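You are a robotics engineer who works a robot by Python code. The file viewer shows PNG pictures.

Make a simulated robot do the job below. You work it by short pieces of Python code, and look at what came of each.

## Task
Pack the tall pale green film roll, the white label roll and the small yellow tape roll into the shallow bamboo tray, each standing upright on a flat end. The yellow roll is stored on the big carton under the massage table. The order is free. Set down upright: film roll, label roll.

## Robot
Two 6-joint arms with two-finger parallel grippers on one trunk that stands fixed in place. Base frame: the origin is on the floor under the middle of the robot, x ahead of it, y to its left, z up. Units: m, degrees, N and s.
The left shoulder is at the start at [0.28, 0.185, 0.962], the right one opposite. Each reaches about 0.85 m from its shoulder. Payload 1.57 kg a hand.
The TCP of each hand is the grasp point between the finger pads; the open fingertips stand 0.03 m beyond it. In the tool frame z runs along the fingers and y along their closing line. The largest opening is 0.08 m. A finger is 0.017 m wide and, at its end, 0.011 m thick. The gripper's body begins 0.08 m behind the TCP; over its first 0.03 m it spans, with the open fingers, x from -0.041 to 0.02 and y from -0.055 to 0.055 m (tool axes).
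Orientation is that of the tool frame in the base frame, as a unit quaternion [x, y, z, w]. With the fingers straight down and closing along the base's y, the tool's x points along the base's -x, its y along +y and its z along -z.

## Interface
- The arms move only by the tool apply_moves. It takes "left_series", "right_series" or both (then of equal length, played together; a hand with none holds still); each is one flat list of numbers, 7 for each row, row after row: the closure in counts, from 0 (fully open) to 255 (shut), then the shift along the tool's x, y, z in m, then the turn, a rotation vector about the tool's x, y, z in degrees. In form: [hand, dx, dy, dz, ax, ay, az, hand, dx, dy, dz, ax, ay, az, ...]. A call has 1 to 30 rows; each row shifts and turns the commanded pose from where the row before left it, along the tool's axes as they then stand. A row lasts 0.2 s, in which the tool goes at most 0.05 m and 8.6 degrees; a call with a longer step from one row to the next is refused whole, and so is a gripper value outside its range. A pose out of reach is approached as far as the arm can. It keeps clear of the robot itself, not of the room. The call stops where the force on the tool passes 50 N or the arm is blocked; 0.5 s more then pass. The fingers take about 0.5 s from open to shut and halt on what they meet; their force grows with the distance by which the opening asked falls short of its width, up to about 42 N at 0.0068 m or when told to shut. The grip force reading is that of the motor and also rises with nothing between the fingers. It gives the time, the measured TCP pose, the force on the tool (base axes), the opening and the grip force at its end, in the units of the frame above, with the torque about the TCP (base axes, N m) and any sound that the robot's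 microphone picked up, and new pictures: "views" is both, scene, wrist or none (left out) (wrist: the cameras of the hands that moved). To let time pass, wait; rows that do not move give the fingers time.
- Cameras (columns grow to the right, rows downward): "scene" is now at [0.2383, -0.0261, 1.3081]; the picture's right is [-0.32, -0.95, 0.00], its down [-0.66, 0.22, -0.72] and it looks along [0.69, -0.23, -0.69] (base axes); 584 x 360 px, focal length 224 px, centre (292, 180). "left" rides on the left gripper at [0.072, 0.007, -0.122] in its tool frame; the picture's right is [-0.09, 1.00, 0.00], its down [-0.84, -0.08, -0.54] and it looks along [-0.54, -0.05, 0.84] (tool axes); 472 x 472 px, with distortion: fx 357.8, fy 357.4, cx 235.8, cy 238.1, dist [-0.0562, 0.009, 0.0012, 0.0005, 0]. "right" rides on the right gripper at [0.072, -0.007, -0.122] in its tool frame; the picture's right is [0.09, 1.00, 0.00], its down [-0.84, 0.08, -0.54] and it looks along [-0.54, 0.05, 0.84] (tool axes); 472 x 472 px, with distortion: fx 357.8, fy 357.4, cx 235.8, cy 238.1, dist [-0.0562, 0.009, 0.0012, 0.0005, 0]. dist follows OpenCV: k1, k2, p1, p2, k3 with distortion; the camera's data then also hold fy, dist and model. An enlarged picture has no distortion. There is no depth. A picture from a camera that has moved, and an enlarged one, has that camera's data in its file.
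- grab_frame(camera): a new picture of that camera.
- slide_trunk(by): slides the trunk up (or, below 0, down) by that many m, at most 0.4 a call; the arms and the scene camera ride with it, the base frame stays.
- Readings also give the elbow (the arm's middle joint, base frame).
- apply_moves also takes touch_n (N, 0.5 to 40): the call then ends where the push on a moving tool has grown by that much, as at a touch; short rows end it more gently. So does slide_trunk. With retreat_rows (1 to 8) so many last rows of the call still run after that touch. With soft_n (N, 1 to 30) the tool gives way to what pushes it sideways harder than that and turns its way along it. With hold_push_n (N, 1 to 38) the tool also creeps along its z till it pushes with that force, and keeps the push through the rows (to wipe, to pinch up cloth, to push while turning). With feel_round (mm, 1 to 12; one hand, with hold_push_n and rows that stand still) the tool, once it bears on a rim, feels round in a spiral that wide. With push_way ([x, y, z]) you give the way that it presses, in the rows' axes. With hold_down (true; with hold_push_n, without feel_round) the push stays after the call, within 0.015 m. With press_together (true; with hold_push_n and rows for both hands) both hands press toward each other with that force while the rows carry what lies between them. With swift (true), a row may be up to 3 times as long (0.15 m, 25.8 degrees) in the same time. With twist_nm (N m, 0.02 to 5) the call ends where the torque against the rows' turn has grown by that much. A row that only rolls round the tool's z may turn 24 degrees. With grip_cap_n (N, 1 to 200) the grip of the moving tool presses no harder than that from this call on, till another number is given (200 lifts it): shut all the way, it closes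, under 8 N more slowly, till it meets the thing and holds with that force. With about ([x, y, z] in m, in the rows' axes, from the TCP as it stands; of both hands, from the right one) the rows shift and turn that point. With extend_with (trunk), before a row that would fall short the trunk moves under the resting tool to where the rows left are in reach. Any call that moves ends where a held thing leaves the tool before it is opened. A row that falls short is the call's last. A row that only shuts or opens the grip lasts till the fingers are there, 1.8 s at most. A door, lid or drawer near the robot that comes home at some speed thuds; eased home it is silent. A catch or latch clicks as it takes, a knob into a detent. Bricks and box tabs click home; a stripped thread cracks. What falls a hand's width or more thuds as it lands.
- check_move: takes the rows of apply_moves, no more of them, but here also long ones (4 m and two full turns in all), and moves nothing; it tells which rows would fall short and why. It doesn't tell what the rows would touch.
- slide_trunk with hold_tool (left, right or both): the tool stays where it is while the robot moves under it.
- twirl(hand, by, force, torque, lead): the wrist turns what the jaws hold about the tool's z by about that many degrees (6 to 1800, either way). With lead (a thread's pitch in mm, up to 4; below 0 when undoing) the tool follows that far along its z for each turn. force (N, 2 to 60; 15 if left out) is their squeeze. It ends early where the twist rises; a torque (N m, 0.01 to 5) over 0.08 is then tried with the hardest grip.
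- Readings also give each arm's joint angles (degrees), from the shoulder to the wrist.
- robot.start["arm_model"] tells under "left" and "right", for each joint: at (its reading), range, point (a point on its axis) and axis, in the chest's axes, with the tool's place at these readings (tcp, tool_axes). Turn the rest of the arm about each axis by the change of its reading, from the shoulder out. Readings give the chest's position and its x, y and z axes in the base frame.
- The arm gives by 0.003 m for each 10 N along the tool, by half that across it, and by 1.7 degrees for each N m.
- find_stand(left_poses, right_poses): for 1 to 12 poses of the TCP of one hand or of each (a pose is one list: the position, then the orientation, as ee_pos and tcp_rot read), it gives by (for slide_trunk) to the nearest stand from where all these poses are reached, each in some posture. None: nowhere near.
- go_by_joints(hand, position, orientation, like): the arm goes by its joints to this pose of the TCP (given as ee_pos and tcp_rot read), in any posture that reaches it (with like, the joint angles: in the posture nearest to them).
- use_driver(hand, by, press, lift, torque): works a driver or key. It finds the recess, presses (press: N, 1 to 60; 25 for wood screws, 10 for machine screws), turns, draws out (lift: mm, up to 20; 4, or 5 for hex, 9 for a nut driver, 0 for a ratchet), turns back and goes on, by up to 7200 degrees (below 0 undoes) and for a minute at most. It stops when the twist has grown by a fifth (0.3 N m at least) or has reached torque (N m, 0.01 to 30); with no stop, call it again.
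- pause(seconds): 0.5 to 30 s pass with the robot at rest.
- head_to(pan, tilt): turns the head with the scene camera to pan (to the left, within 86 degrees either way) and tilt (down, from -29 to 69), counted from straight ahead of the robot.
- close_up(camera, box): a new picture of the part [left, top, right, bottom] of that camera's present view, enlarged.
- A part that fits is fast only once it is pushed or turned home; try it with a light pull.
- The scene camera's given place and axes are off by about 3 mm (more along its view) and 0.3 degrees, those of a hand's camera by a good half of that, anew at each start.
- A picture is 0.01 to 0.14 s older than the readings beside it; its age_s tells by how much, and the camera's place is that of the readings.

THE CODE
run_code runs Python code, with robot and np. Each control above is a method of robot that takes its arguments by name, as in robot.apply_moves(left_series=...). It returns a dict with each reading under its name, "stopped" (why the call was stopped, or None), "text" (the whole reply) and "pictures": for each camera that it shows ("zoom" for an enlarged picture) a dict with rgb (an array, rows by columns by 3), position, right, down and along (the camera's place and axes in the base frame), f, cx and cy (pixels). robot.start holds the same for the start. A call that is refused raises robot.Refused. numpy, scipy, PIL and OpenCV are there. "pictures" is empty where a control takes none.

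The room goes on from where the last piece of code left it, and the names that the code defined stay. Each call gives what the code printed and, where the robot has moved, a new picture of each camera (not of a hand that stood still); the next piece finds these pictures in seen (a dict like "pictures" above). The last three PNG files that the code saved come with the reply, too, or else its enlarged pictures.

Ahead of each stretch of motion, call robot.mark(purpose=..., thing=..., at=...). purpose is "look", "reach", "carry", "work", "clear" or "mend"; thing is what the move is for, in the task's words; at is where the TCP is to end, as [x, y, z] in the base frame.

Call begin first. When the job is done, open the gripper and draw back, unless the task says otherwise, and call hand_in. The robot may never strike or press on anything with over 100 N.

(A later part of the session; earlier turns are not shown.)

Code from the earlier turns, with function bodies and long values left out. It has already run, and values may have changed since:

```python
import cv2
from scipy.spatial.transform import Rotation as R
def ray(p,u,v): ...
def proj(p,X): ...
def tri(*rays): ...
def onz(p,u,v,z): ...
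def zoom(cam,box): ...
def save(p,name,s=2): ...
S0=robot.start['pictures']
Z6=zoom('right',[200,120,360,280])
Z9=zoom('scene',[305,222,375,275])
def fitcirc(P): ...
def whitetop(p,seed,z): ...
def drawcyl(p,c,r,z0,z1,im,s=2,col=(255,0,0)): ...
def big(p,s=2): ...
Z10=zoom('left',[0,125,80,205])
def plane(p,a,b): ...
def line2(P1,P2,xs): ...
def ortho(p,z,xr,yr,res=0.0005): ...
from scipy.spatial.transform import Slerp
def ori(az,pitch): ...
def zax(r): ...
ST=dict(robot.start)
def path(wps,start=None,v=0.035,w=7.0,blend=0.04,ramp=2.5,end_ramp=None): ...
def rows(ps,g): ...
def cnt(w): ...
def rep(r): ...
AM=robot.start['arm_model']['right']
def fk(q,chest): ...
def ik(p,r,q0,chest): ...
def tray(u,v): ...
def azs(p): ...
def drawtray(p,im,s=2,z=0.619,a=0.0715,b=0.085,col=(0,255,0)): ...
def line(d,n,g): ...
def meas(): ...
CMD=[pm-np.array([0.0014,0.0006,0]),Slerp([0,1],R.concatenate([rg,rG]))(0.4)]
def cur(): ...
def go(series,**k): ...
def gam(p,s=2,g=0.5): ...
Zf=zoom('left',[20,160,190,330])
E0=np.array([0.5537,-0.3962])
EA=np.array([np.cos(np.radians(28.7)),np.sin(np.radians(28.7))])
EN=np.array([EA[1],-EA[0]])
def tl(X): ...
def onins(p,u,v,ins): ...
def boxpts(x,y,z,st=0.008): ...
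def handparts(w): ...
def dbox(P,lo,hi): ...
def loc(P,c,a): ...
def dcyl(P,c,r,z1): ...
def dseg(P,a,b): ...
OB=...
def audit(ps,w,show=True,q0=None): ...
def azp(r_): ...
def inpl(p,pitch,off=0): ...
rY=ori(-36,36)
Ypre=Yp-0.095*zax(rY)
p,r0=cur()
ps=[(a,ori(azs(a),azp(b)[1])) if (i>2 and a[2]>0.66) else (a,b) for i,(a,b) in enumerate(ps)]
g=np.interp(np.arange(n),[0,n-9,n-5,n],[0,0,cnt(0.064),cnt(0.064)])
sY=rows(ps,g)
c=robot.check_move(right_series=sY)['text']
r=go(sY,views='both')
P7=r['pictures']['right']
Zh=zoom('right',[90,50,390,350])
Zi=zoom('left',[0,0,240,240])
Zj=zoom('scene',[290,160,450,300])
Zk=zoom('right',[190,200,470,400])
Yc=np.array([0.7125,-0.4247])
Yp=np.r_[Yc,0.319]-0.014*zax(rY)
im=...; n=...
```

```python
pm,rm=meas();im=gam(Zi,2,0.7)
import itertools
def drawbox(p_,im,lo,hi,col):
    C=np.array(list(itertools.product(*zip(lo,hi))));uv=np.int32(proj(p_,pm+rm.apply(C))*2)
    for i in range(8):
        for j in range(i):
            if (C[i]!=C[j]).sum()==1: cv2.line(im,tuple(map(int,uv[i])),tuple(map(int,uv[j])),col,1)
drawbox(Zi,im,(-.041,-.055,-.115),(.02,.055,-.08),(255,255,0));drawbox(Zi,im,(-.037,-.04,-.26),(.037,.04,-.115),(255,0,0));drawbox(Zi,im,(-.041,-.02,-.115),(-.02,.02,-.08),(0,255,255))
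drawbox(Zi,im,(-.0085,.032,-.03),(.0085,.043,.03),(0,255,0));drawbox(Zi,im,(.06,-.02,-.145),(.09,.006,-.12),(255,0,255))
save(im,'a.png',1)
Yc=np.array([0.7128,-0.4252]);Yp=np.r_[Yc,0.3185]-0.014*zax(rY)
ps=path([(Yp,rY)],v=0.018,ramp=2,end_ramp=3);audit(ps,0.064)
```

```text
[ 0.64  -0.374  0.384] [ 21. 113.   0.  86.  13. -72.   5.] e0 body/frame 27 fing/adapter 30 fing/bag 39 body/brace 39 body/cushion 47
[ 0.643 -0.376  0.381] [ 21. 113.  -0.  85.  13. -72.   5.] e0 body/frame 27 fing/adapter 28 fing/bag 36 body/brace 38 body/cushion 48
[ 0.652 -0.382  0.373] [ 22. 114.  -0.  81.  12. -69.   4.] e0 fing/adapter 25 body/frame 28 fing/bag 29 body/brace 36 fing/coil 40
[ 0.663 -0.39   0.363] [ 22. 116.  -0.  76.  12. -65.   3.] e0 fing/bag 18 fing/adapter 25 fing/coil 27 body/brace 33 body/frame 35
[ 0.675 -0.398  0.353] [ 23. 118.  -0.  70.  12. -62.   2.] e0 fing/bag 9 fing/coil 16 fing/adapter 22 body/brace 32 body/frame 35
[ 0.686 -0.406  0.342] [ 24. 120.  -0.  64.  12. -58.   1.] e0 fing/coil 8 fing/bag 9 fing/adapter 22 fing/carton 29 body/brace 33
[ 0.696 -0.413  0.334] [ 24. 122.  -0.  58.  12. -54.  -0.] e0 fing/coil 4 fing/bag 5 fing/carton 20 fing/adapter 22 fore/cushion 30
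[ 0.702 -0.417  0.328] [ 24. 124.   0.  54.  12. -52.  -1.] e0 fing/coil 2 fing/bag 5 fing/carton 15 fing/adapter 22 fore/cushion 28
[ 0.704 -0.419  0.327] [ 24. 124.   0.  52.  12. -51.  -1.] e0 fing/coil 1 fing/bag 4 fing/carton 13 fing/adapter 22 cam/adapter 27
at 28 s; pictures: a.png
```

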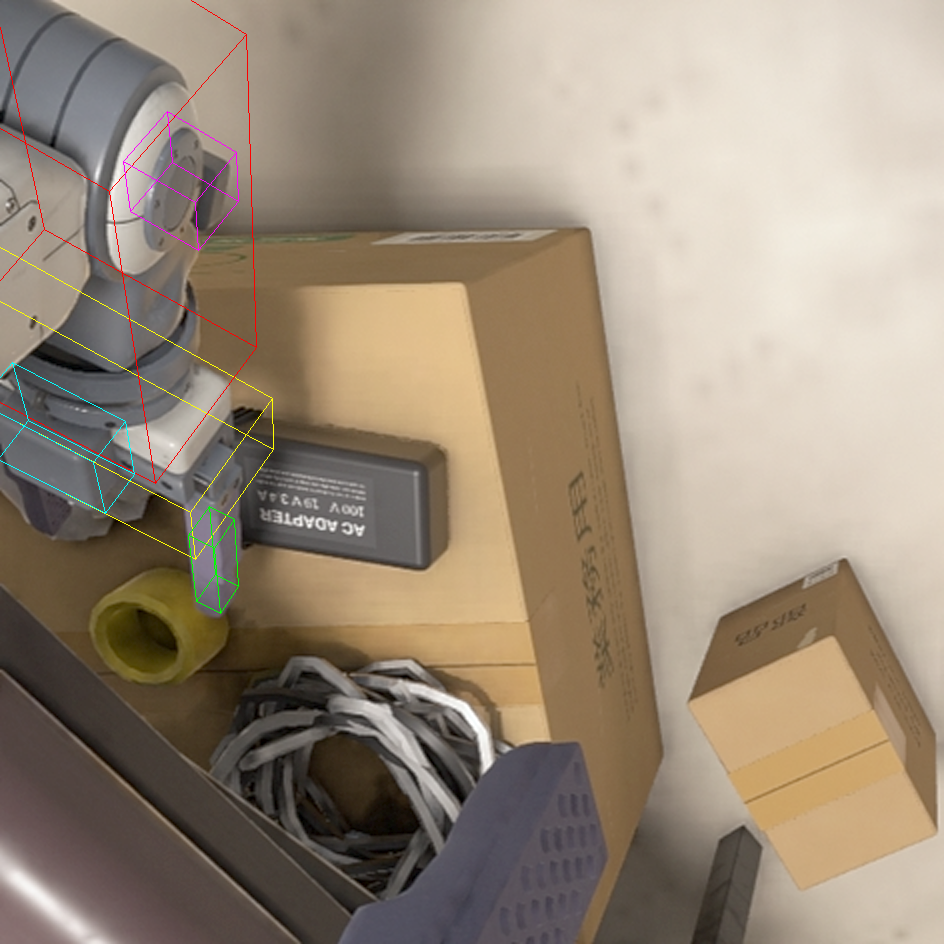

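```python
robot.mark(purpose='reach',thing='small yellow tape roll',at=Yp.tolist())
r=go(rows(ps,cnt(0.064)))
pm,rm=meas()
if not r['stopped'] and np.linalg.norm(pm-Yp)<0.004 and np.linalg.norm(r['right_force'])<3:
    r=go([255,0,0,0,0,0,0],grip_cap_n=16)
Zl=zoom('left',[0,80,150,230]);save(gam(Zl,2,0.7),'a.png',1)
P8=robot.grab_frame(camera='right')['pictures']['right']
im=gam(P8,2,0.7);drawcyl(P8,Yc,0.026,0.290,0.333,im);save(im,'b.png',1)
```

```text
t: 29.5
right_ee_pos: [0.681, -0.4039, 0.348]
right_tcp_rot: [0.276, 0.847, -0.142, 0.431]
right_force: [-0.4, 0.3, 0.6]
right_torque: [0.0, 0.0, 0.0]
right_grip_width: 0.0639
right_grip_force: 0.0
right_joint angles: [23.7, 118.6, 0.0, 67.3, 11.7, -59.7, 1.4]
right_elbow: [0.5308, -0.2904, 0.7745]
right hand out of reach, approached as far as the arm can: row 5 (row 5: the arm would meet the robot's body; short by 0.009 m and 0.0 degrees)
right joints allow a turn about the tool's z of: [170.0, -170.0]
trunk travel left (down, up): [-0.557, 0.433]
chest position: [0.2798, -0.0005, 0.9624]
chest axes: [[1.0, 0.0, -0.0001], [0.0, 1.0, 0.0001], [0.0001, -0.0001, 1.0]]
head pan, tilt: [-18.4, 43.7]
meas-cmd [-0.0226  0.0146  0.0213] [ 0.2296  0.0119 -0.02  ]
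at 29 s; pictures: scene, right, a.png, b.png
```

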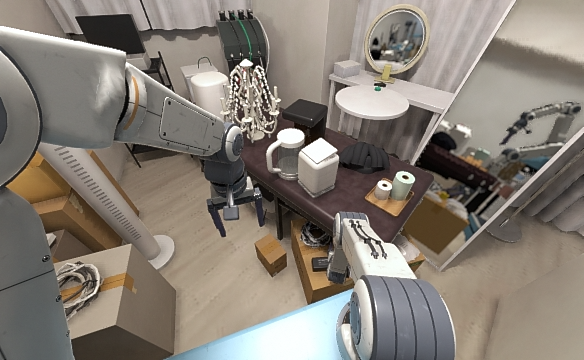

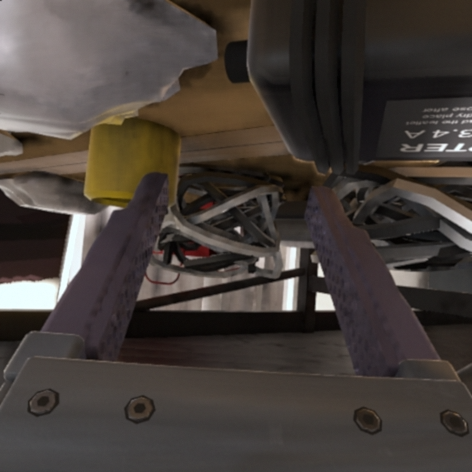

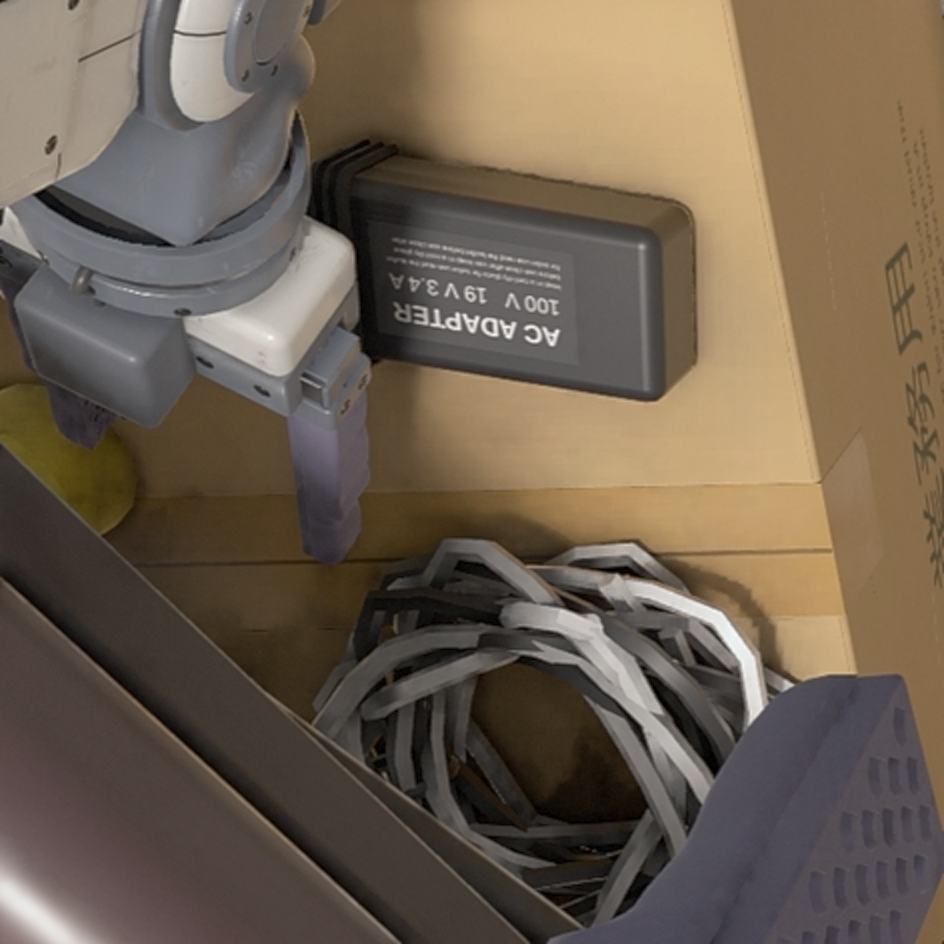

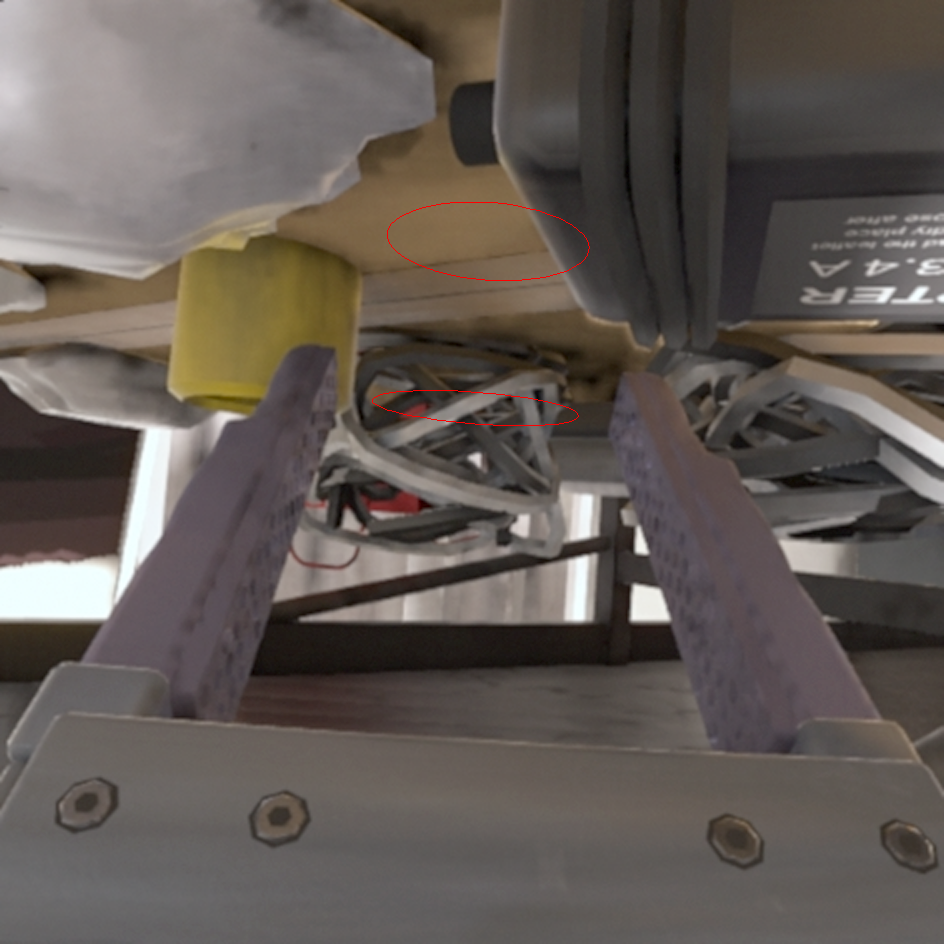

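```python
print(r['stopped'],[k for k in r.keys() if 'sound' in k or 'hear' in k])
pm,rm=meas();CMD[0]=pm+np.array([0,0.0006,-0.0003]);CMD[1]=Slerp([0,1],R.concatenate([rm,rY]))(0.5)
Zm=zoom('right',[50,80,220,250]);Zn=zoom('left',[0,115,80,195])
for c in [(0.705,-0.485)]:
    for p_,n in((Zm,'a.png'),(Zn,'b.png')):
        im=gam(p_,2,0.7);drawcyl(p_,c,0.026,0.290,0.333,im);save(im,n,1)
Zo=zoom('scene',[410,160,490,230]);save(gam(Zo,2,0.7),'c.png',1)
print(Zm['position'])
```

```text
None []
[ 0.5624 -0.3257  0.3607]
at 29 s; pictures: a.png, b.png, c.png
```

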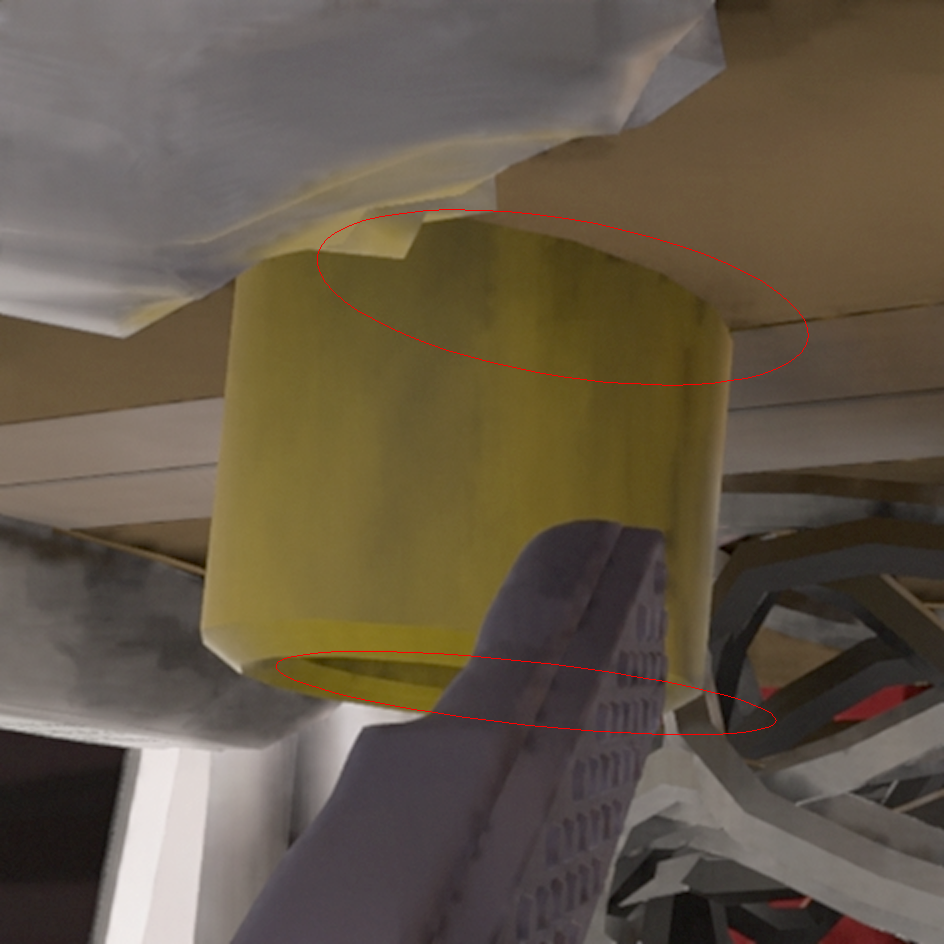

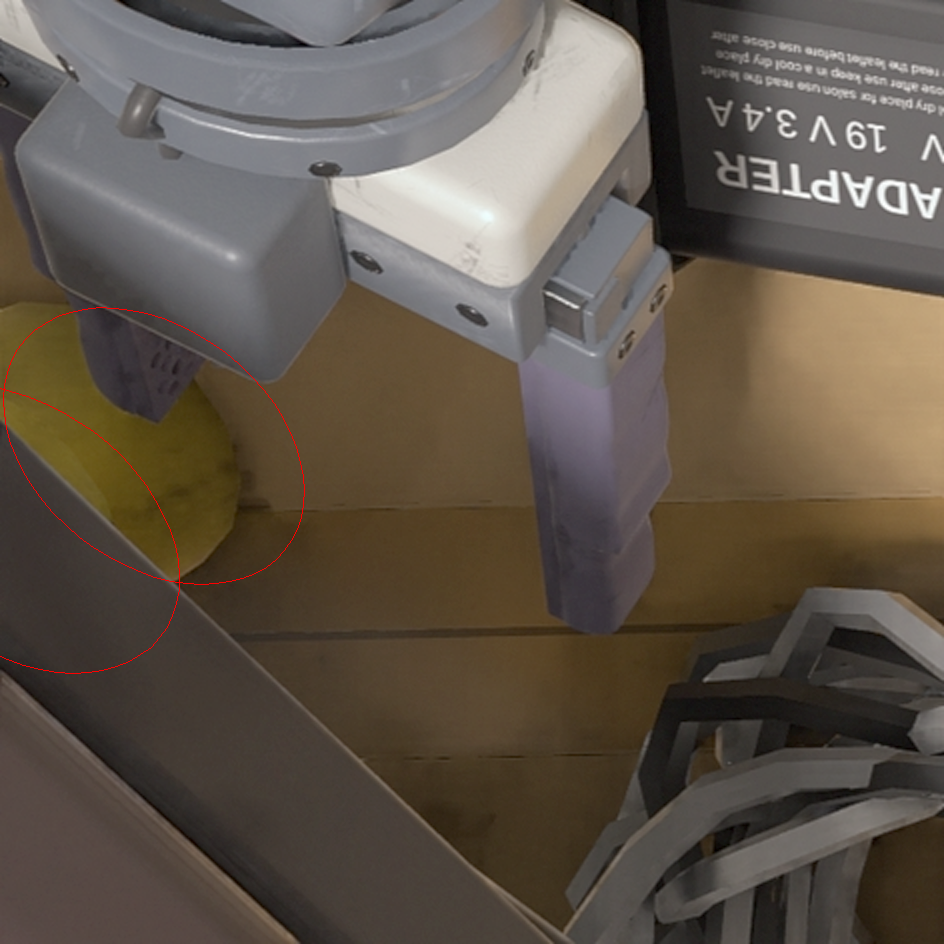

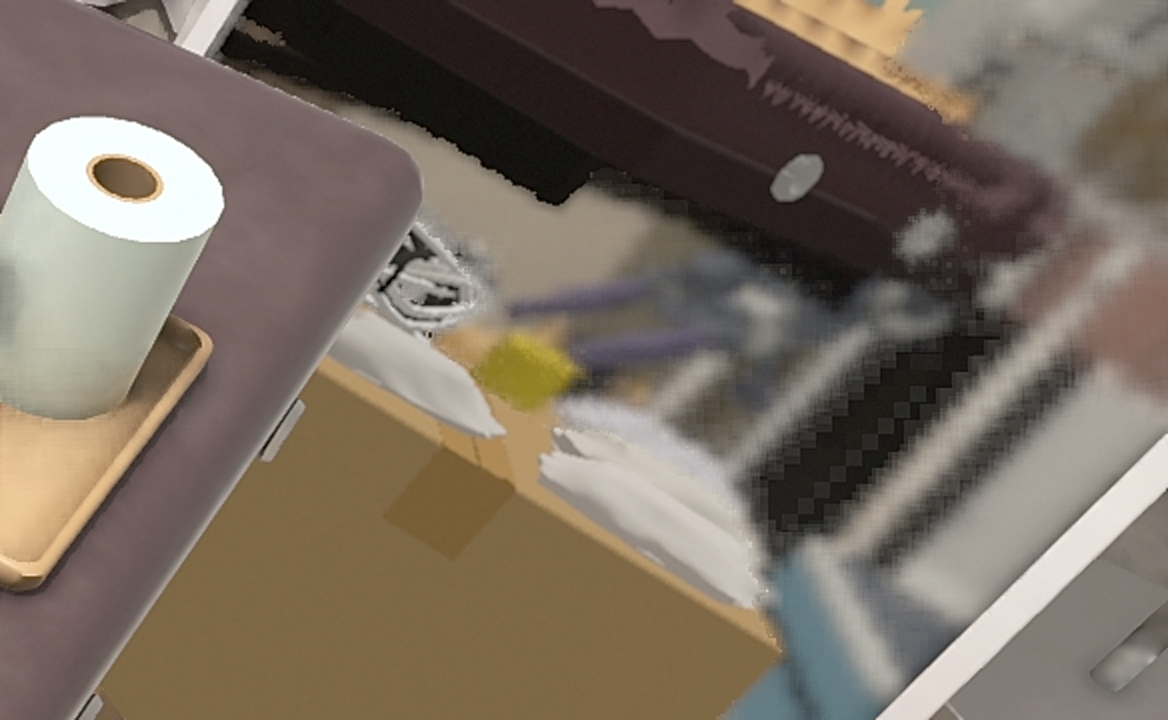

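```python
Yc=np.array([0.7005,-0.4925])
a=gam(Zm,2,0.7);drawcyl(Zm,Yc,0.026,0.290,0.333,a);b=gam(Zn,2,0.7);drawcyl(Zn,Yc,0.026,0.290,0.333,b);save(np.hstack([a,b]),'a.png',1)
print(tl(np.r_[Yc,0.33]))
save(np.hstack([cv2.resize(P7['rgb'][0:160,0:240],None,fx=4,fy=4,interpolation=cv2.INTER_CUBIC),cv2.resize(Z6['rgb'][50:210,40:220],None,fx=4,fy=4,interpolation=cv2.INTER_CUBIC)]),'b.png',1)
Lf=robot.grab_frame(camera='left')['pictures']['left']
Zp=zoom('scene',[300,185,420,305])
ch=np.array(ST['chest position']);qn=np.array(ST['right_joint angles']);J=fk(qn,ch)[2];print(J)
def linkR(q,n):
    Rr=R.identity()
    for i in range(n+1):
        ax=np.array(AM['axis'][i])
        if np.linalg.norm(ax)>0.5: Rr=Rr*R.from_rotvec(ax*np.radians(q[i]-AM['at'][i]))
    return Rr
def foreframe(q):
    Rr=linkR(q,4);z=Rr.apply(AM['axis'][4]);y=Rr.apply(AM['axis'][5]);y-=z*(y@z);y/=np.linalg.norm(y);return R.from_matrix(np.c_[np.cross(y,z),y,z])
F=foreframe(qn);ims=[]
for p_ in (Lf,Zp):
    im=gam(p_,2,0.7);t=np.linspace(0,2*np.pi,40)
    for y in(-0.04,0.04):
        cv2.polylines(im,[np.int32(proj(p_,J[5]+F.apply(np.c_[.03*np.cos(t),np.full(40,y),.03*np.sin(t)]))*2)],True,(0,255,0),1)
    for s in(0.05,0.1,0.15):
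        cv2.polylines(im,[np.int32(proj(p_,J[5]+F.apply([[.03,.035,s],[.03,-.035,s],[-.03,-.035,s],[-.03,.035,s]]))*2)],True,(255,0,0),1)
    ims.append(im[:720])
save(np.hstack([ims[0][:,:600],ims[1][:,150:950]]),'c.png',1)
```

```text
[[0.0825 0.155  0.33  ]]
[[ 0.2797 -0.1855  0.8625]
 [ 0.2796 -0.1854  0.9625]
 [ 0.3589 -0.2202  0.9152]
 [ 0.5282 -0.2945  0.774 ]
 [ 0.5517 -0.3049  0.6776]
 [ 0.5331 -0.2967  0.4805]
 [ 0.5788 -0.3302  0.4393]]
at 29 s; pictures: a.png, b.png, c.png
```

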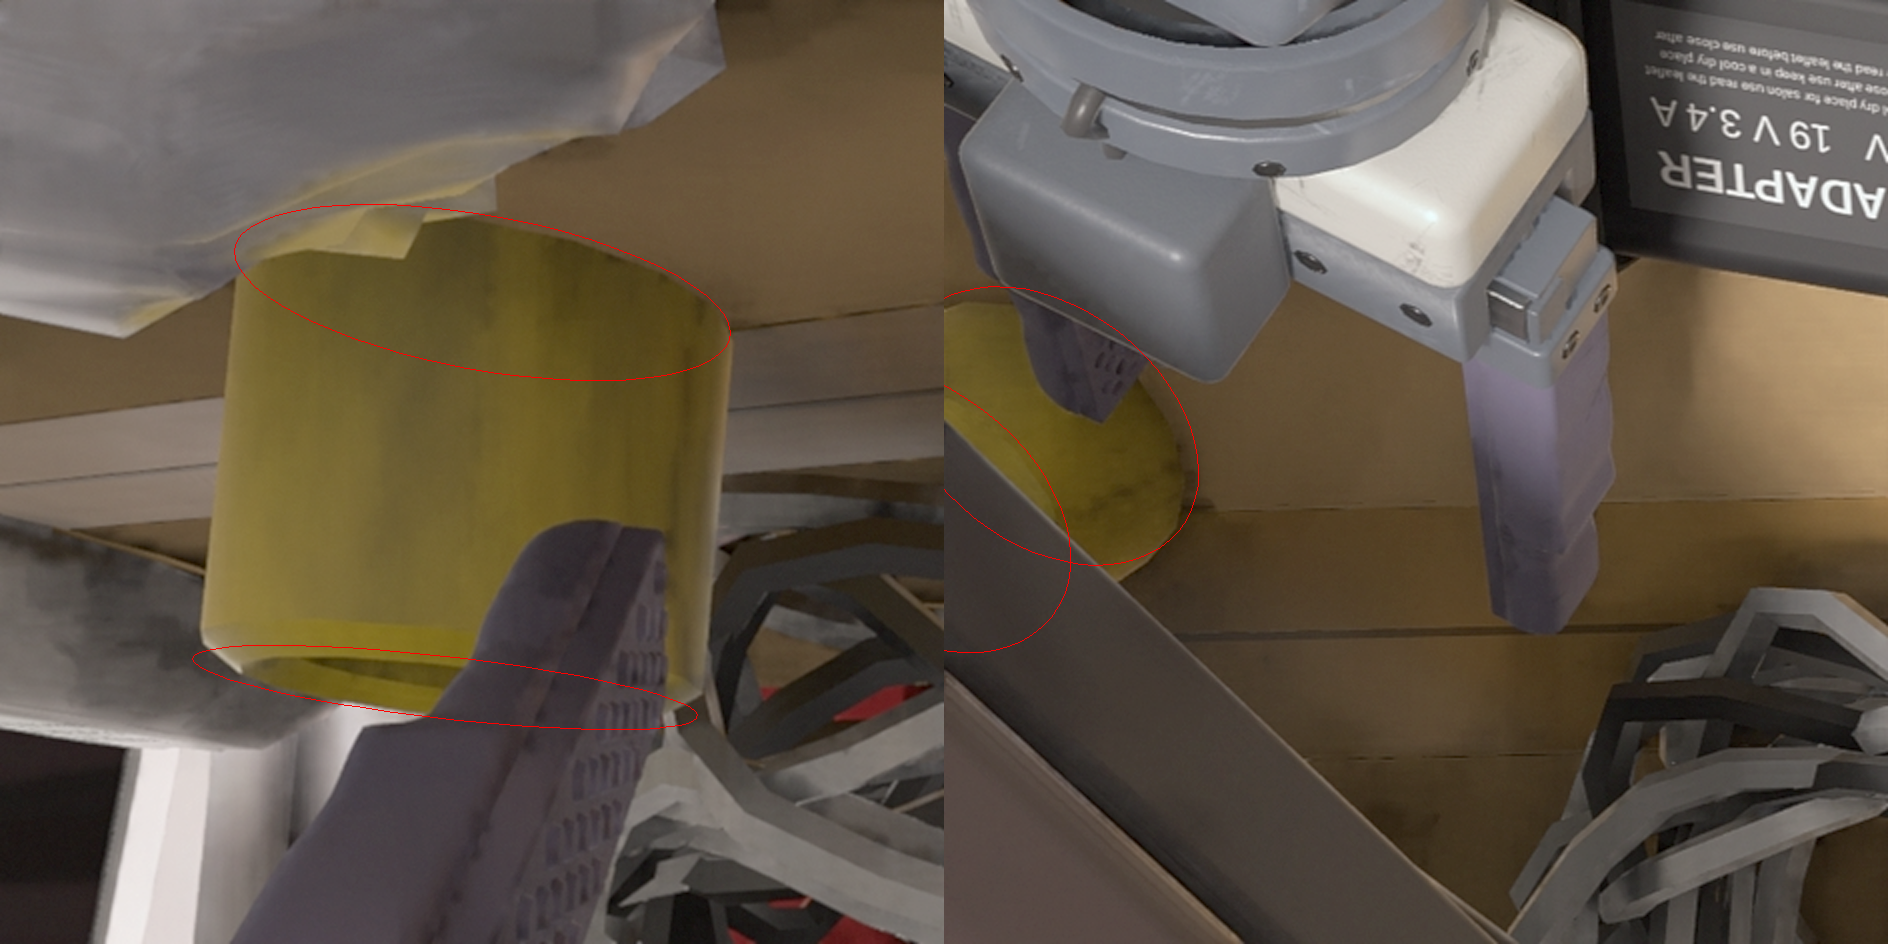

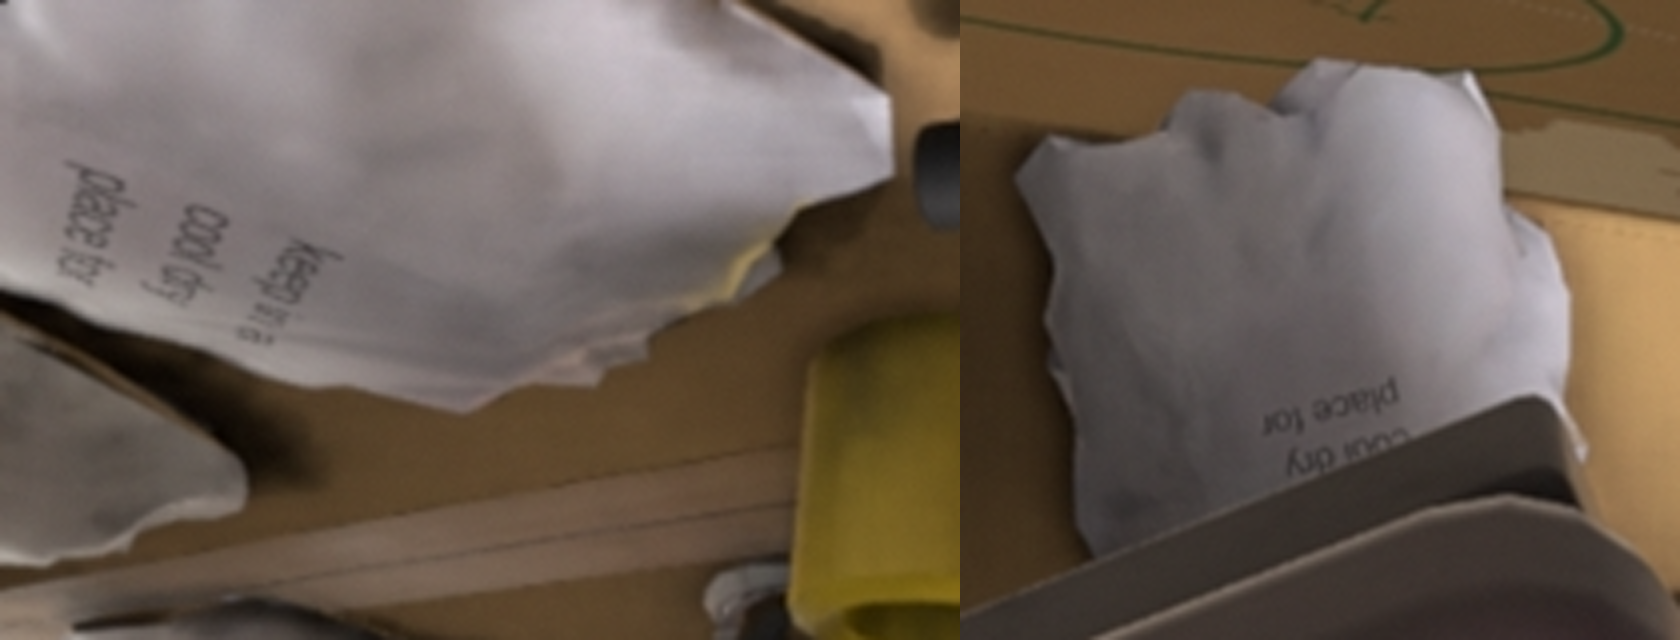

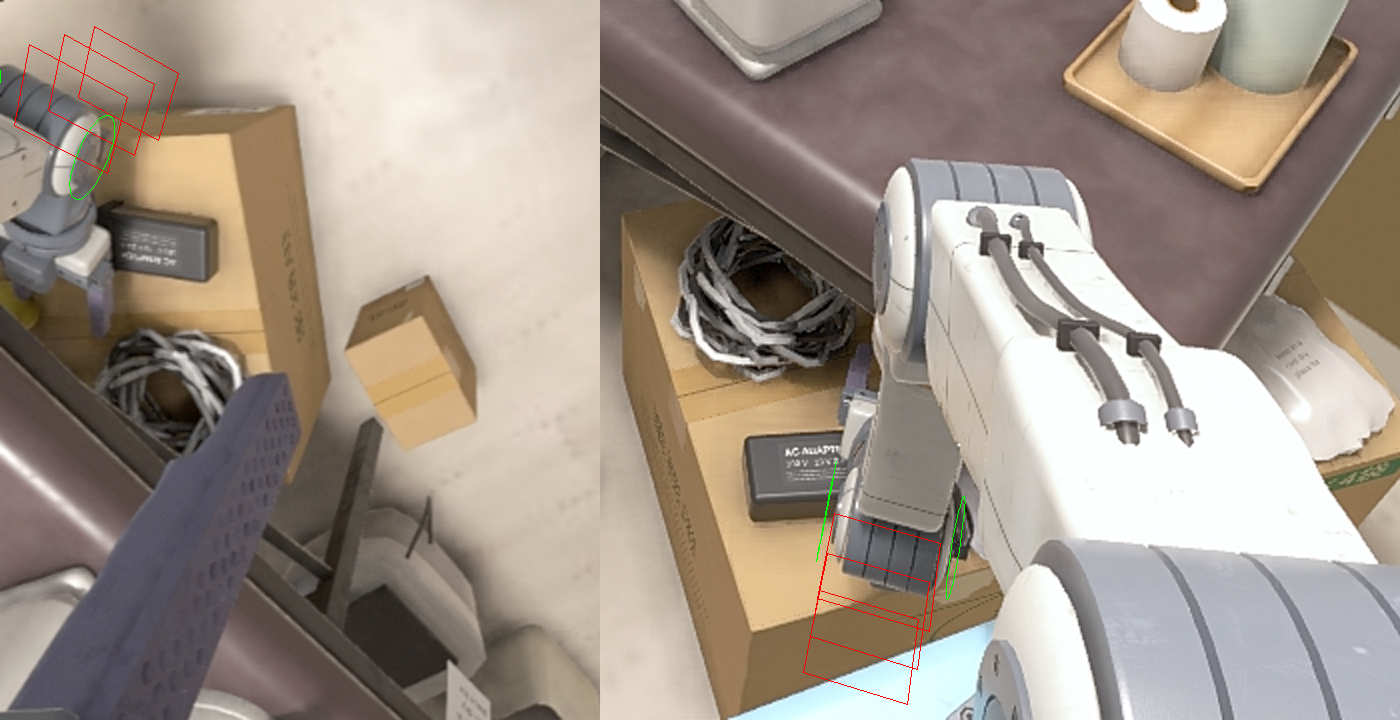

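```python
print('p',tri(ray(P7,97/4,175/4),ray(Z6,40+(1395-960)/4,50+395/4),ray(Z9,793/2,632/2)))
print('k',tri(ray(P7,315/4,248/4),ray(Z9,746/2,588/2)))
print('a',tri(ray(P7,255/4,335/4),ray(Z9,802/2,543/2)))
print('bag far corner',tri(ray(P7,465/4,410/4),ray(Zm,122/2,336/2),ray(Z10,103/2,125/2)))
Yc=np.array([0.7025,-0.4935])
t=np.linspace(0,2*np.pi,24,endpoint=False)
FP=np.vstack([np.c_[.034*np.cos(t),np.full(24,y),.034*np.sin(t)] for y in np.linspace(-.036,.036,7)]+[boxpts((-.033,.033),(-.033,.033),(-.2,-.02),0.011),boxpts((-.018,.018),(-.052,.042),(-.2,.018),0.012)])
def handparts(w):
    f=np.vstack([boxpts((-.0085,.0085),(w/2,w/2+.011),(0,.03)),boxpts((-.011,.011),(w/2,w/2+.015),(-.08,0),.011)])
    cyl=np.vstack([np.c_[.038*np.cos(t),.038*np.sin(t),np.full(24,z)] for z in np.linspace(-.155,-.115,5)])
    return {'fing':np.vstack([f,f*[1,-1,1]]),'body':np.vstack([boxpts((-.02,.02),(-.055,.055),(-.115,-.08),.011),boxpts((-.041,0),(-.021,.021),(-.115,-.08),.011),cyl,boxpts((-.033,.033),(-.033,.033),(-.2,-.155),.011)]),
            'cam':np.vstack([R.from_euler('y',-33,degrees=True).apply(boxpts((-.014,.014),(-.014,.014),(-.026,.002)))+[.072,-.007,-.122],boxpts((.03,.072),(-.012,.002),(-.14,-.125))])}
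OB['adapter']=lambda P:np.minimum(dbox(loc(P,(.654,-.319),76),(-.058,-.028,0),(.056,.028,.327)),dbox(loc(P,(.654,-.319),76),(-.048,-.032,0),(-.03,.032,.332)))
OB['bag']=lambda P:dbox(P,(.53,-.51,0),(.662,-.395,.313))
OB['frame']=lambda P:dbox(tl(P),(-.058,.007,.502),(1.7,.6,.53))
def clear(p,r_,w,q,ch,obs=None):
    q,e=ik(p,r_,q,ch);J=fk(q,ch)[2]
    parts={k:(p+r_.apply(v),0) for k,v in HP(w).items()}
    parts['fore']=(J[5]+foreframe(q).apply(FP),0);parts['upper']=(np.vstack([np.linspace(J[4],J[3],6),np.linspace(J[3],J[1],12)]),.06)
    res=sorted(((OB[o](P)-rad).min(),k,o) for k,(P,rad) in parts.items() for o in (obs or OB))
    return q,e,res
import functools
HP=functools.lru_cache(None)(handparts)
def fmt(res,n=6): return ' '.join('%s/%s %.0f'%(k,o,d*1000) for d,k,o in res[:n])
low=['cushion','frame','brace','adapter','coil','bag','carton']
for dz in(-0.1,-0.3,-0.45,-0.54):
    out=[];c=ch+[0,0,dz]
    for az in (-35,-40,-45,-50,-60,-70,-80,-88,-95):
        for pt in (27,30,33,36,40):
            r_=ori(az,pt);p=np.r_[Yc,0.3185]-0.017*zax(r_)
            q,e,res=clear(p,r_,0.064,np.array([25,80,0,100,20,-45,0.]),c,low)
            res=[x for x in res if x[1]!='fing']
            out.append((res[0][0],az,pt,q.round(0),e,res))
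    out.sort(key=lambda x:-x[0]);print(dz)
    for o in out[:6]: print('  ',o[1],o[2],o[3],'e%.0f'%o[4],fmt(o[5]))
```

```text
p (array([ 0.582 , -0.4387,  0.3226]), array([0.0013, 0.001 , 0.0021]))
k (array([ 0.6013, -0.4332,  0.3209]), array([0.0016, 0.0016]))
a (array([ 0.6099, -0.4593,  0.3203]), array([0.002, 0.002]))
bag far corner (array([ 0.6545, -0.4699,  0.3112]), array([0.0032, 0.0074, 0.0105]))
-0.1
   -95 27 [ 12. 128.   0.  13. 103. -65. -43.] e1 body/brace 5 cam/coil 7 body/coil 10 cam/carton 12 cam/adapter 12 fore/frame 15
   -50 33 [ 28. 105.   0.  78.  22. -60.   1.] e0 fore/cushion -3 upper/cushion -2 cam/adapter 5 fore/frame 7 cam/bag 9 body/brace 25
   -60 40 [ 24. 101.   0.  77.  37. -48.  -2.] e0 fore/cushion -3 body/brace 3 fore/frame 3 cam/adapter 7 body/frame 19 upper/cushion 19
   -95 30 [ 13. 120.  -0.  28. 101. -61. -37.] e0 body/brace -3 fore/frame 3 fore/cushion 5 cam/coil 7 fore/brace 9 cam/adapter 12
   -60 36 [ 23. 103.  -0.  75.  37. -53.  -1.] e0 cam/adapter -4 fore/cushion 7 upper/cushion 12 fore/frame 13 body/brace 15 cam/bag 28
   -70 36 [ 19. 104.  -0.  69.  55. -50.  -6.] e0 cam/adapter -4 fore/cushion 3 fore/frame 8 body/brace 10 upper/cushion 18 body/frame 29
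-0.3
   -60 40 [ 24.  66.   0. 112.  37. -48.  -2.] e0 fore/cushion -3 body/brace 3 fore/frame 3 cam/adapter 7 body/frame 19 upper/cushion 19
   -95 27 [ 12.  78.   0.  84.  92. -62. -20.] e0 fore/cushion -3 fore/frame -1 upper/cushion 4 body/brace 5 cam/coil 7 body/coil 10
   -60 36 [ 23.  68.  -0. 112.  37. -54.   0.] e0 cam/adapter -4 fore/cushion 5 upper/cushion 10 fore/frame 12 body/brace 15 cam/bag 28
   -70 36 [ 19.  69.   0. 107.  53. -51.  -4.] e0 cam/adapter -4 fore/cushion 2 fore/frame 7 body/brace 10 upper/cushion 15 body/frame 29
   -80 36 [ 16.  70.  -0. 100.  71. -50. -11.] e0 fore/cushion -6 fore/frame -3 body/brace 0 cam/adapter 1 upper/cushion 16 fore/brace 22
   -60 33 [ 22.  70.  -0. 112.  37. -58.   1.] e0 cam/adapter -7 upper/cushion 3 fore/cushion 9 fore/frame 17 body/brace 23 cam/bag 25
-0.45
   -45 33 [ 31.  42.   0. 130.  16. -49.  -3.] e0 cam/bag 7 fore/cushion 8 fore/frame 12 upper/cushion 18 cam/adapter 18 body/brace 26
   -50 36 [ 28.  41.   0. 127.  26. -43.  -7.] e0 cam/adapter 5 fore/cushion 10 fore/frame 13 cam/bag 16 body/brace 17 upper/cushion 28
   -50 33 [ 28.  42.   0. 128.  25. -48.  -5.] e0 cam/adapter 5 cam/bag 9 fore/cushion 15 fore/frame 19 upper/cushion 22 body/brace 25
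   -50 27 [ 27.  46.  -0. 130.  24. -59.  -2.] e0 cam/adapter 5 cam/bag 5 upper/cushion 12 cam/carton 12 body/adapter 19 fore/cushion 23
   -50 30 [ 27.  44.   0. 129.  25. -54.  -3.] e0 cam/adapter 5 cam/bag 6 upper/cushion 17 fore/cushion 19 cam/carton 21 fore/frame 24
   -95 27 [ 12.  55.   0.  99.  97. -63. -30.] e0 body/brace 5 fore/frame 5 fore/cushion 7 cam/coil 7 body/coil 10 cam/carton 12
-0.54
   -45 36 [ 31.  25.   0. 129.  24. -29. -13.] e0 cam/bag 15 fore/frame 16 body/brace 18 cam/adapter 18 fore/cushion 20 body/frame 29
   -40 33 [ 34.  25.  -0. 131.  10. -34.  -5.] e0 cam/bag 7 fore/frame 15 fore/cushion 17 body/brace 26 body/adapter 29 cam/carton 31
   -45 33 [ 31.  26.  -0. 131.  22. -34. -10.] e0 cam/bag 7 cam/adapter 18 fore/frame 24 body/brace 26 fore/cushion 26 body/adapter 28
   -40 36 [ 34.  24.  -0. 130.  11. -28.  -6.] e0 fore/frame 6 fore/cushion 11 cam/bag 15 body/brace 17 body/frame 29 cam/adapter 31
   -35 33 [ 37.  25.   0. 131.  -3. -34.   1.] e0 fore/frame 5 cam/bag 7 fore/cushion 8 body/brace 25 cam/carton 31 body/adapter 31
   -50 36 [ 28.  25.   0. 128.  37. -30. -20.] e0 cam/adapter 5 cam/bag 16 body/brace 17 fore/frame 19 fore/cushion 22 body/frame 29
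at 29 s; pictures: none, as the robot has not moved
```

```python
OB['bag']=lambda P:np.minimum(dbox(P,(.52,-.51,0),(.662,-.395,.311)),dbox(P,(.54,-.49,0),(.635,-.415,.323)))
q=qn.copy()
for dz in np.arange(0,-0.55,-0.06):
    q,e,res=clear(pm,rm,0.064,q,ch+[0,0,dz]);print(round(dz,2),q.round(0),fmt(res,4),'|',fmt([x for x in res if x[1] in('fore','upper')],3))
def audit(ps,w,q=None,ch=None,held=None):
    q=np.array(ST['right_joint angles']) if q is None else q;ch=np.array(ST['chest position']) if ch is None else ch
    for p,r_ in ps:
        q,e,res=clear(p,r_,w,q,ch)
        if held is not None: res=sorted(res+[(f(p+r_.apply(held)).min(),'ROLL',o) for o,f in OB.items()])
        print(p.round(3),q.round(0),'e%.0f'%e,fmt(res))
    return q
OB['yellow']=lambda P:dcyl(P,Yc,.026,.333)
rY=ori(-45,34.5);Yp=np.r_[Yc,0.3185]-0.017*zax(rY);Ypre=Yp-0.05*zax(rY)
ps=path([(Yp-0.066*zax(rY)+[0,0,-0.004],rY),(Ypre,rY)],v=0.016,blend=0.014,ramp=2)
q2=audit(ps,0.064,q,ch+[0,0,-0.54]);print()
audit(path([(Yp,rY)],start=(Ypre,rY),v=0.014),0.064,q2,ch+[0,0,-0.54])
print('grey carton',onz(S0['scene'],175,290,0),onz(S0['scene'],175,359,0),'small carton',onz(S0['left'],205,185,0.15))
```

```text
0.0 [ 24. 119.  -0.  67.  12. -60.   1.] fing/coil 11 fing/bag 16 fing/adapter 18 body/brace 34 | fore/cushion 44 upper/cushion 52 fore/frame 56
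-0.06 [ 24. 107.  -0.  85.  11. -66.   3.] fing/coil 11 fing/bag 16 fing/adapter 18 fore/cushion 32 | fore/cushion 32 upper/cushion 37 fore/frame 50
-0.12 [ 24.  96.  -0.  99.  11. -69.   3.] fing/coil 11 fing/bag 16 fing/adapter 18 fore/cushion 25 | fore/cushion 25 upper/cushion 29 fore/frame 47
-0.18 [ 24.  86.  -0. 111.  11. -71.   4.] fing/coil 11 fing/bag 16 fing/adapter 18 fore/cushion 22 | fore/cushion 22 upper/cushion 25 fore/frame 45
-0.24 [ 24.  76.  -0. 121.  11. -70.   4.] fing/coil 11 fing/bag 16 fing/adapter 18 fore/cushion 23 | fore/cushion 23 upper/cushion 27 fore/frame 46
-0.3 [ 24.  65.  -0. 129.  11. -67.   3.] fing/coil 11 fing/bag 16 fing/adapter 18 fore/cushion 29 | fore/cushion 29 upper/cushion 34 fore/frame 49
-0.36 [ 24.  53.  -0. 135.  12. -62.   2.] fing/coil 11 fing/bag 16 fing/adapter 18 body/brace 34 | fore/cushion 39 upper/cushion 47 fore/frame 54
-0.42 [ 24.  40.  -0. 139.  13. -53.  -0.] fing/coil 11 fing/bag 16 fing/adapter 18 body/brace 34 | fore/cushion 54 fore/frame 60 upper/cushion 66
-0.48 [ 24.  27.  -0. 141.  15. -42.  -4.] fing/coil 11 fing/bag 16 fing/adapter 18 body/brace 34 | fore/cushion 61 fore/frame 62 upper/cushion 89
-0.54 [ 24.  16.  -0. 139.  21. -30. -11.] fing/coil 11 fing/bag 16 fing/adapter 18 body/brace 34 | fore/frame 64 fore/cushion 67 upper/carton 73
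[ 0.681 -0.403  0.348] [ 23.  16.  -0. 140.  21. -30. -11.] e0 fing/coil 11 fing/bag 15 fing/adapter 18 fing/yellow 19 fing/carton 34 body/brace 34
[ 0.679 -0.406  0.349] [ 24.  15.  -0. 140.  21. -30. -11.] e0 fing/coil 15 fing/bag 15 fing/yellow 18 fing/adapter 18 body/brace 34 fing/carton 35
[ 0.673 -0.416  0.352] [ 25.  15.  -0. 140.  23. -30. -12.] e0 fing/bag 16 fing/yellow 18 fing/adapter 20 fing/coil 25 body/brace 31 body/frame 38
[ 0.665 -0.428  0.356] [ 26.  14.  -0. 140.  25. -30. -13.] e0 fing/bag 18 fing/yellow 21 fing/adapter 26 body/brace 27 body/frame 34 fing/coil 40
[ 0.658 -0.441  0.359] [ 27.  14.  -0. 139.  30. -31. -15.] e0 fing/bag 14 body/brace 23 fing/yellow 26 body/frame 30 fing/adapter 35 fing/carton 46
[ 0.661 -0.452  0.358] [ 28.  15.  -0. 138.  28. -31. -15.] e0 fing/bag 16 body/brace 19 fing/yellow 22 body/frame 25 fing/adapter 41 body/cushion 42
[ 0.663 -0.454  0.356] [ 29.  16.  -0. 137.  27. -31. -14.] e0 fing/bag 17 body/brace 18 fing/yellow 19 body/frame 24 body/cushion 41 fing/adapter 41

[ 0.663 -0.454  0.356] [ 29.  16.  -0. 137.  27. -31. -14.] e0 fing/bag 17 body/brace 18 fing/yellow 19 body/frame 24 body/cushion 41 fing/adapter 41
[ 0.665 -0.456  0.355] [ 29.  17.  -0. 137.  27. -31. -14.] e0 fing/bag 16 fing/yellow 18 body/brace 18 body/frame 24 body/cushion 41 fing/adapter 41
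[ 0.669 -0.46   0.352] [ 29.  18.  -0. 136.  26. -31. -14.] e0 fing/yellow 14 fing/bag 17 body/brace 18 body/frame 25 fing/carton 39 cam/adapter 40
[ 0.675 -0.466  0.345] [ 29.  20.  -0. 134.  25. -31. -13.] e0 fing/yellow 8 fing/bag 10 body/brace 18 body/frame 25 cam/adapter 32 fing/carton 32
[ 0.681 -0.472  0.339] [ 30.  22.  -0. 133.  24. -31. -12.] e0 fing/yellow 6 fing/bag 8 body/brace 19 body/frame 24 cam/bag 25 fing/carton 26
[ 0.688 -0.479  0.333] [ 30.  24.  -0. 131.  23. -32. -12.] e0 fing/yellow 6 fing/bag 9 cam/bag 18 fing/carton 20 cam/adapter 20 body/brace 22
[ 0.691 -0.482  0.329] [ 31.  25.  -0. 130.  23. -32. -12.] e0 fing/yellow 6 fing/bag 8 cam/bag 14 fing/carton 16 cam/adapter 18 fore/frame 21
[ 0.693 -0.484  0.328] [ 31.  25.  -0. 130.  23. -32. -11.] e0 fing/yellow 6 fing/bag 8 cam/bag 13 fing/carton 15 cam/adapter 18 fore/frame 20
grey carton [0.9013 0.4414 0.    ] [0.5771 0.4284 0.    ] small carton [ 0.8778 -0.1161  0.15  ]
at 29 s; pictures: none, as the robot has not moved
```

```python
robot.mark(purpose='reach',thing='small yellow tape roll',at=Yp.tolist())
r=robot.slide_trunk(by=-0.4,hold_tool='right');rep(r)
if not r['stopped'] and np.linalg.norm(np.array(r['right_ee_pos'])-pm)<0.008 and abs(r['chest position'][2]-0.5624)<0.01:
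    r=robot.slide_trunk(by=-0.14,hold_tool='right');rep(r)
print(r['left_ee_pos'],r['left_force'])
```

```text
t: 35.9
right_ee_pos: [0.6798, -0.4035, 0.3494]
right_tcp_rot: [0.277, 0.847, -0.142, 0.431]
right_force: [-0.5, 0.1, 0.2]
right_torque: [-0.01, 0.02, -0.01]
right_grip_width: 0.0639
right_grip_force: 0.0
right_joint angles: [23.7, 44.0, 0.0, 138.4, 12.1, -56.3, 0.6]
right_elbow: [0.5099, -0.2868, 0.7737]
trunk travel left (down, up): [-0.157, 0.833]
chest position: [0.2806, 0.0011, 0.5628]
chest axes: [[1.0, 0.0, -0.0001], [0.0, 1.0, 0.0], [0.0001, 0.0, 1.0]]
head pan, tilt: [-18.4, 43.7]
t: 38.5
right_ee_pos: [0.6794, -0.4034, 0.349]
right_tcp_rot: [0.277, 0.847, -0.142, 0.431]
right_force: [0.2, 1.1, -0.4]
right_torque: [-0.04, -0.01, -0.03]
right_grip_width: 0.0639
right_grip_force: 0.1
right_joint angles: [23.8, 15.3, 0.0, 139.6, 20.5, -29.8, -10.6]
right_elbow: [0.3914, -0.234, 0.7289]
trunk travel left (down, up): [-0.017, 0.973]
chest position: [0.2789, 0.0007, 0.4227]
chest axes: [[1.0, 0.0, -0.0001], [0.0, 1.0, 0.0], [0.0001, 0.0, 1.0]]
head pan, tilt: [-18.4, 43.7]
[0.5777, -0.0108, 0.3301] [-0.8, 0.1, 0.0]
at 38 s; pictures: scene, left
```

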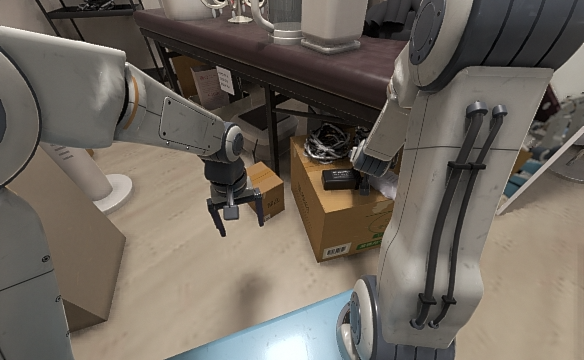

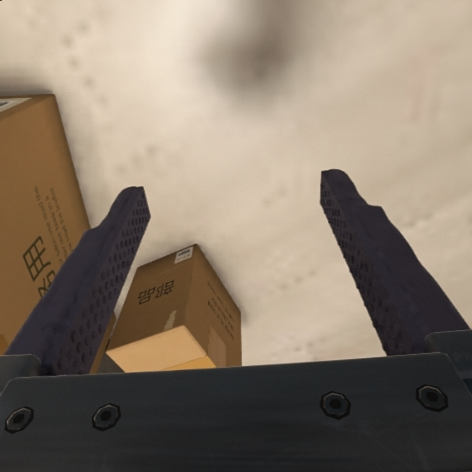

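```python
pm,rm=meas();CMD[0]=0.5*(CMD[0]+pm)
Zq=zoom('scene',[290,70,440,200]);im=gam(Zq,2,0.55)
def lt(a,i,z): return np.r_[E0+a*EA+i*EN,z]
for A,B_,col in ((lt(-.05,.007,.502),lt(.5,.007,.502),(255,0,0)),(lt(-.05,0,.528),lt(.5,0,.528),(255,255,0)),(lt(.0218,.0566,.4686),lt(.3628,.0585,.3944),(0,255,0))):
    uv=np.int32(proj(Zq,[A,B_])*2);cv2.line(im,tuple(map(int,uv[0])),tuple(map(int,uv[1])),col,1)
save(im,'a.png',1)
P9=robot.grab_frame(camera='right')['pictures']['right']
im=gam(P9,2,0.7);drawcyl(P9,Yc,0.026,0.290,0.333,im);save(im,'b.png',1)
ps=path([(Yp-0.066*zax(rY)+[0,0,-0.004],rY),(Ypre,rY)],v=0.016,blend=0.014,ramp=2)
ps2=path([(Yp,rY)],start=(Ypre,rY),v=0.014)
print(robot.check_move(right_series=rows(ps,cnt(0.064))+rows(ps2,cnt(0.064)))['text'])
```

```text
every row is in reach
at 38 s; pictures: scene, a.png, b.png
```

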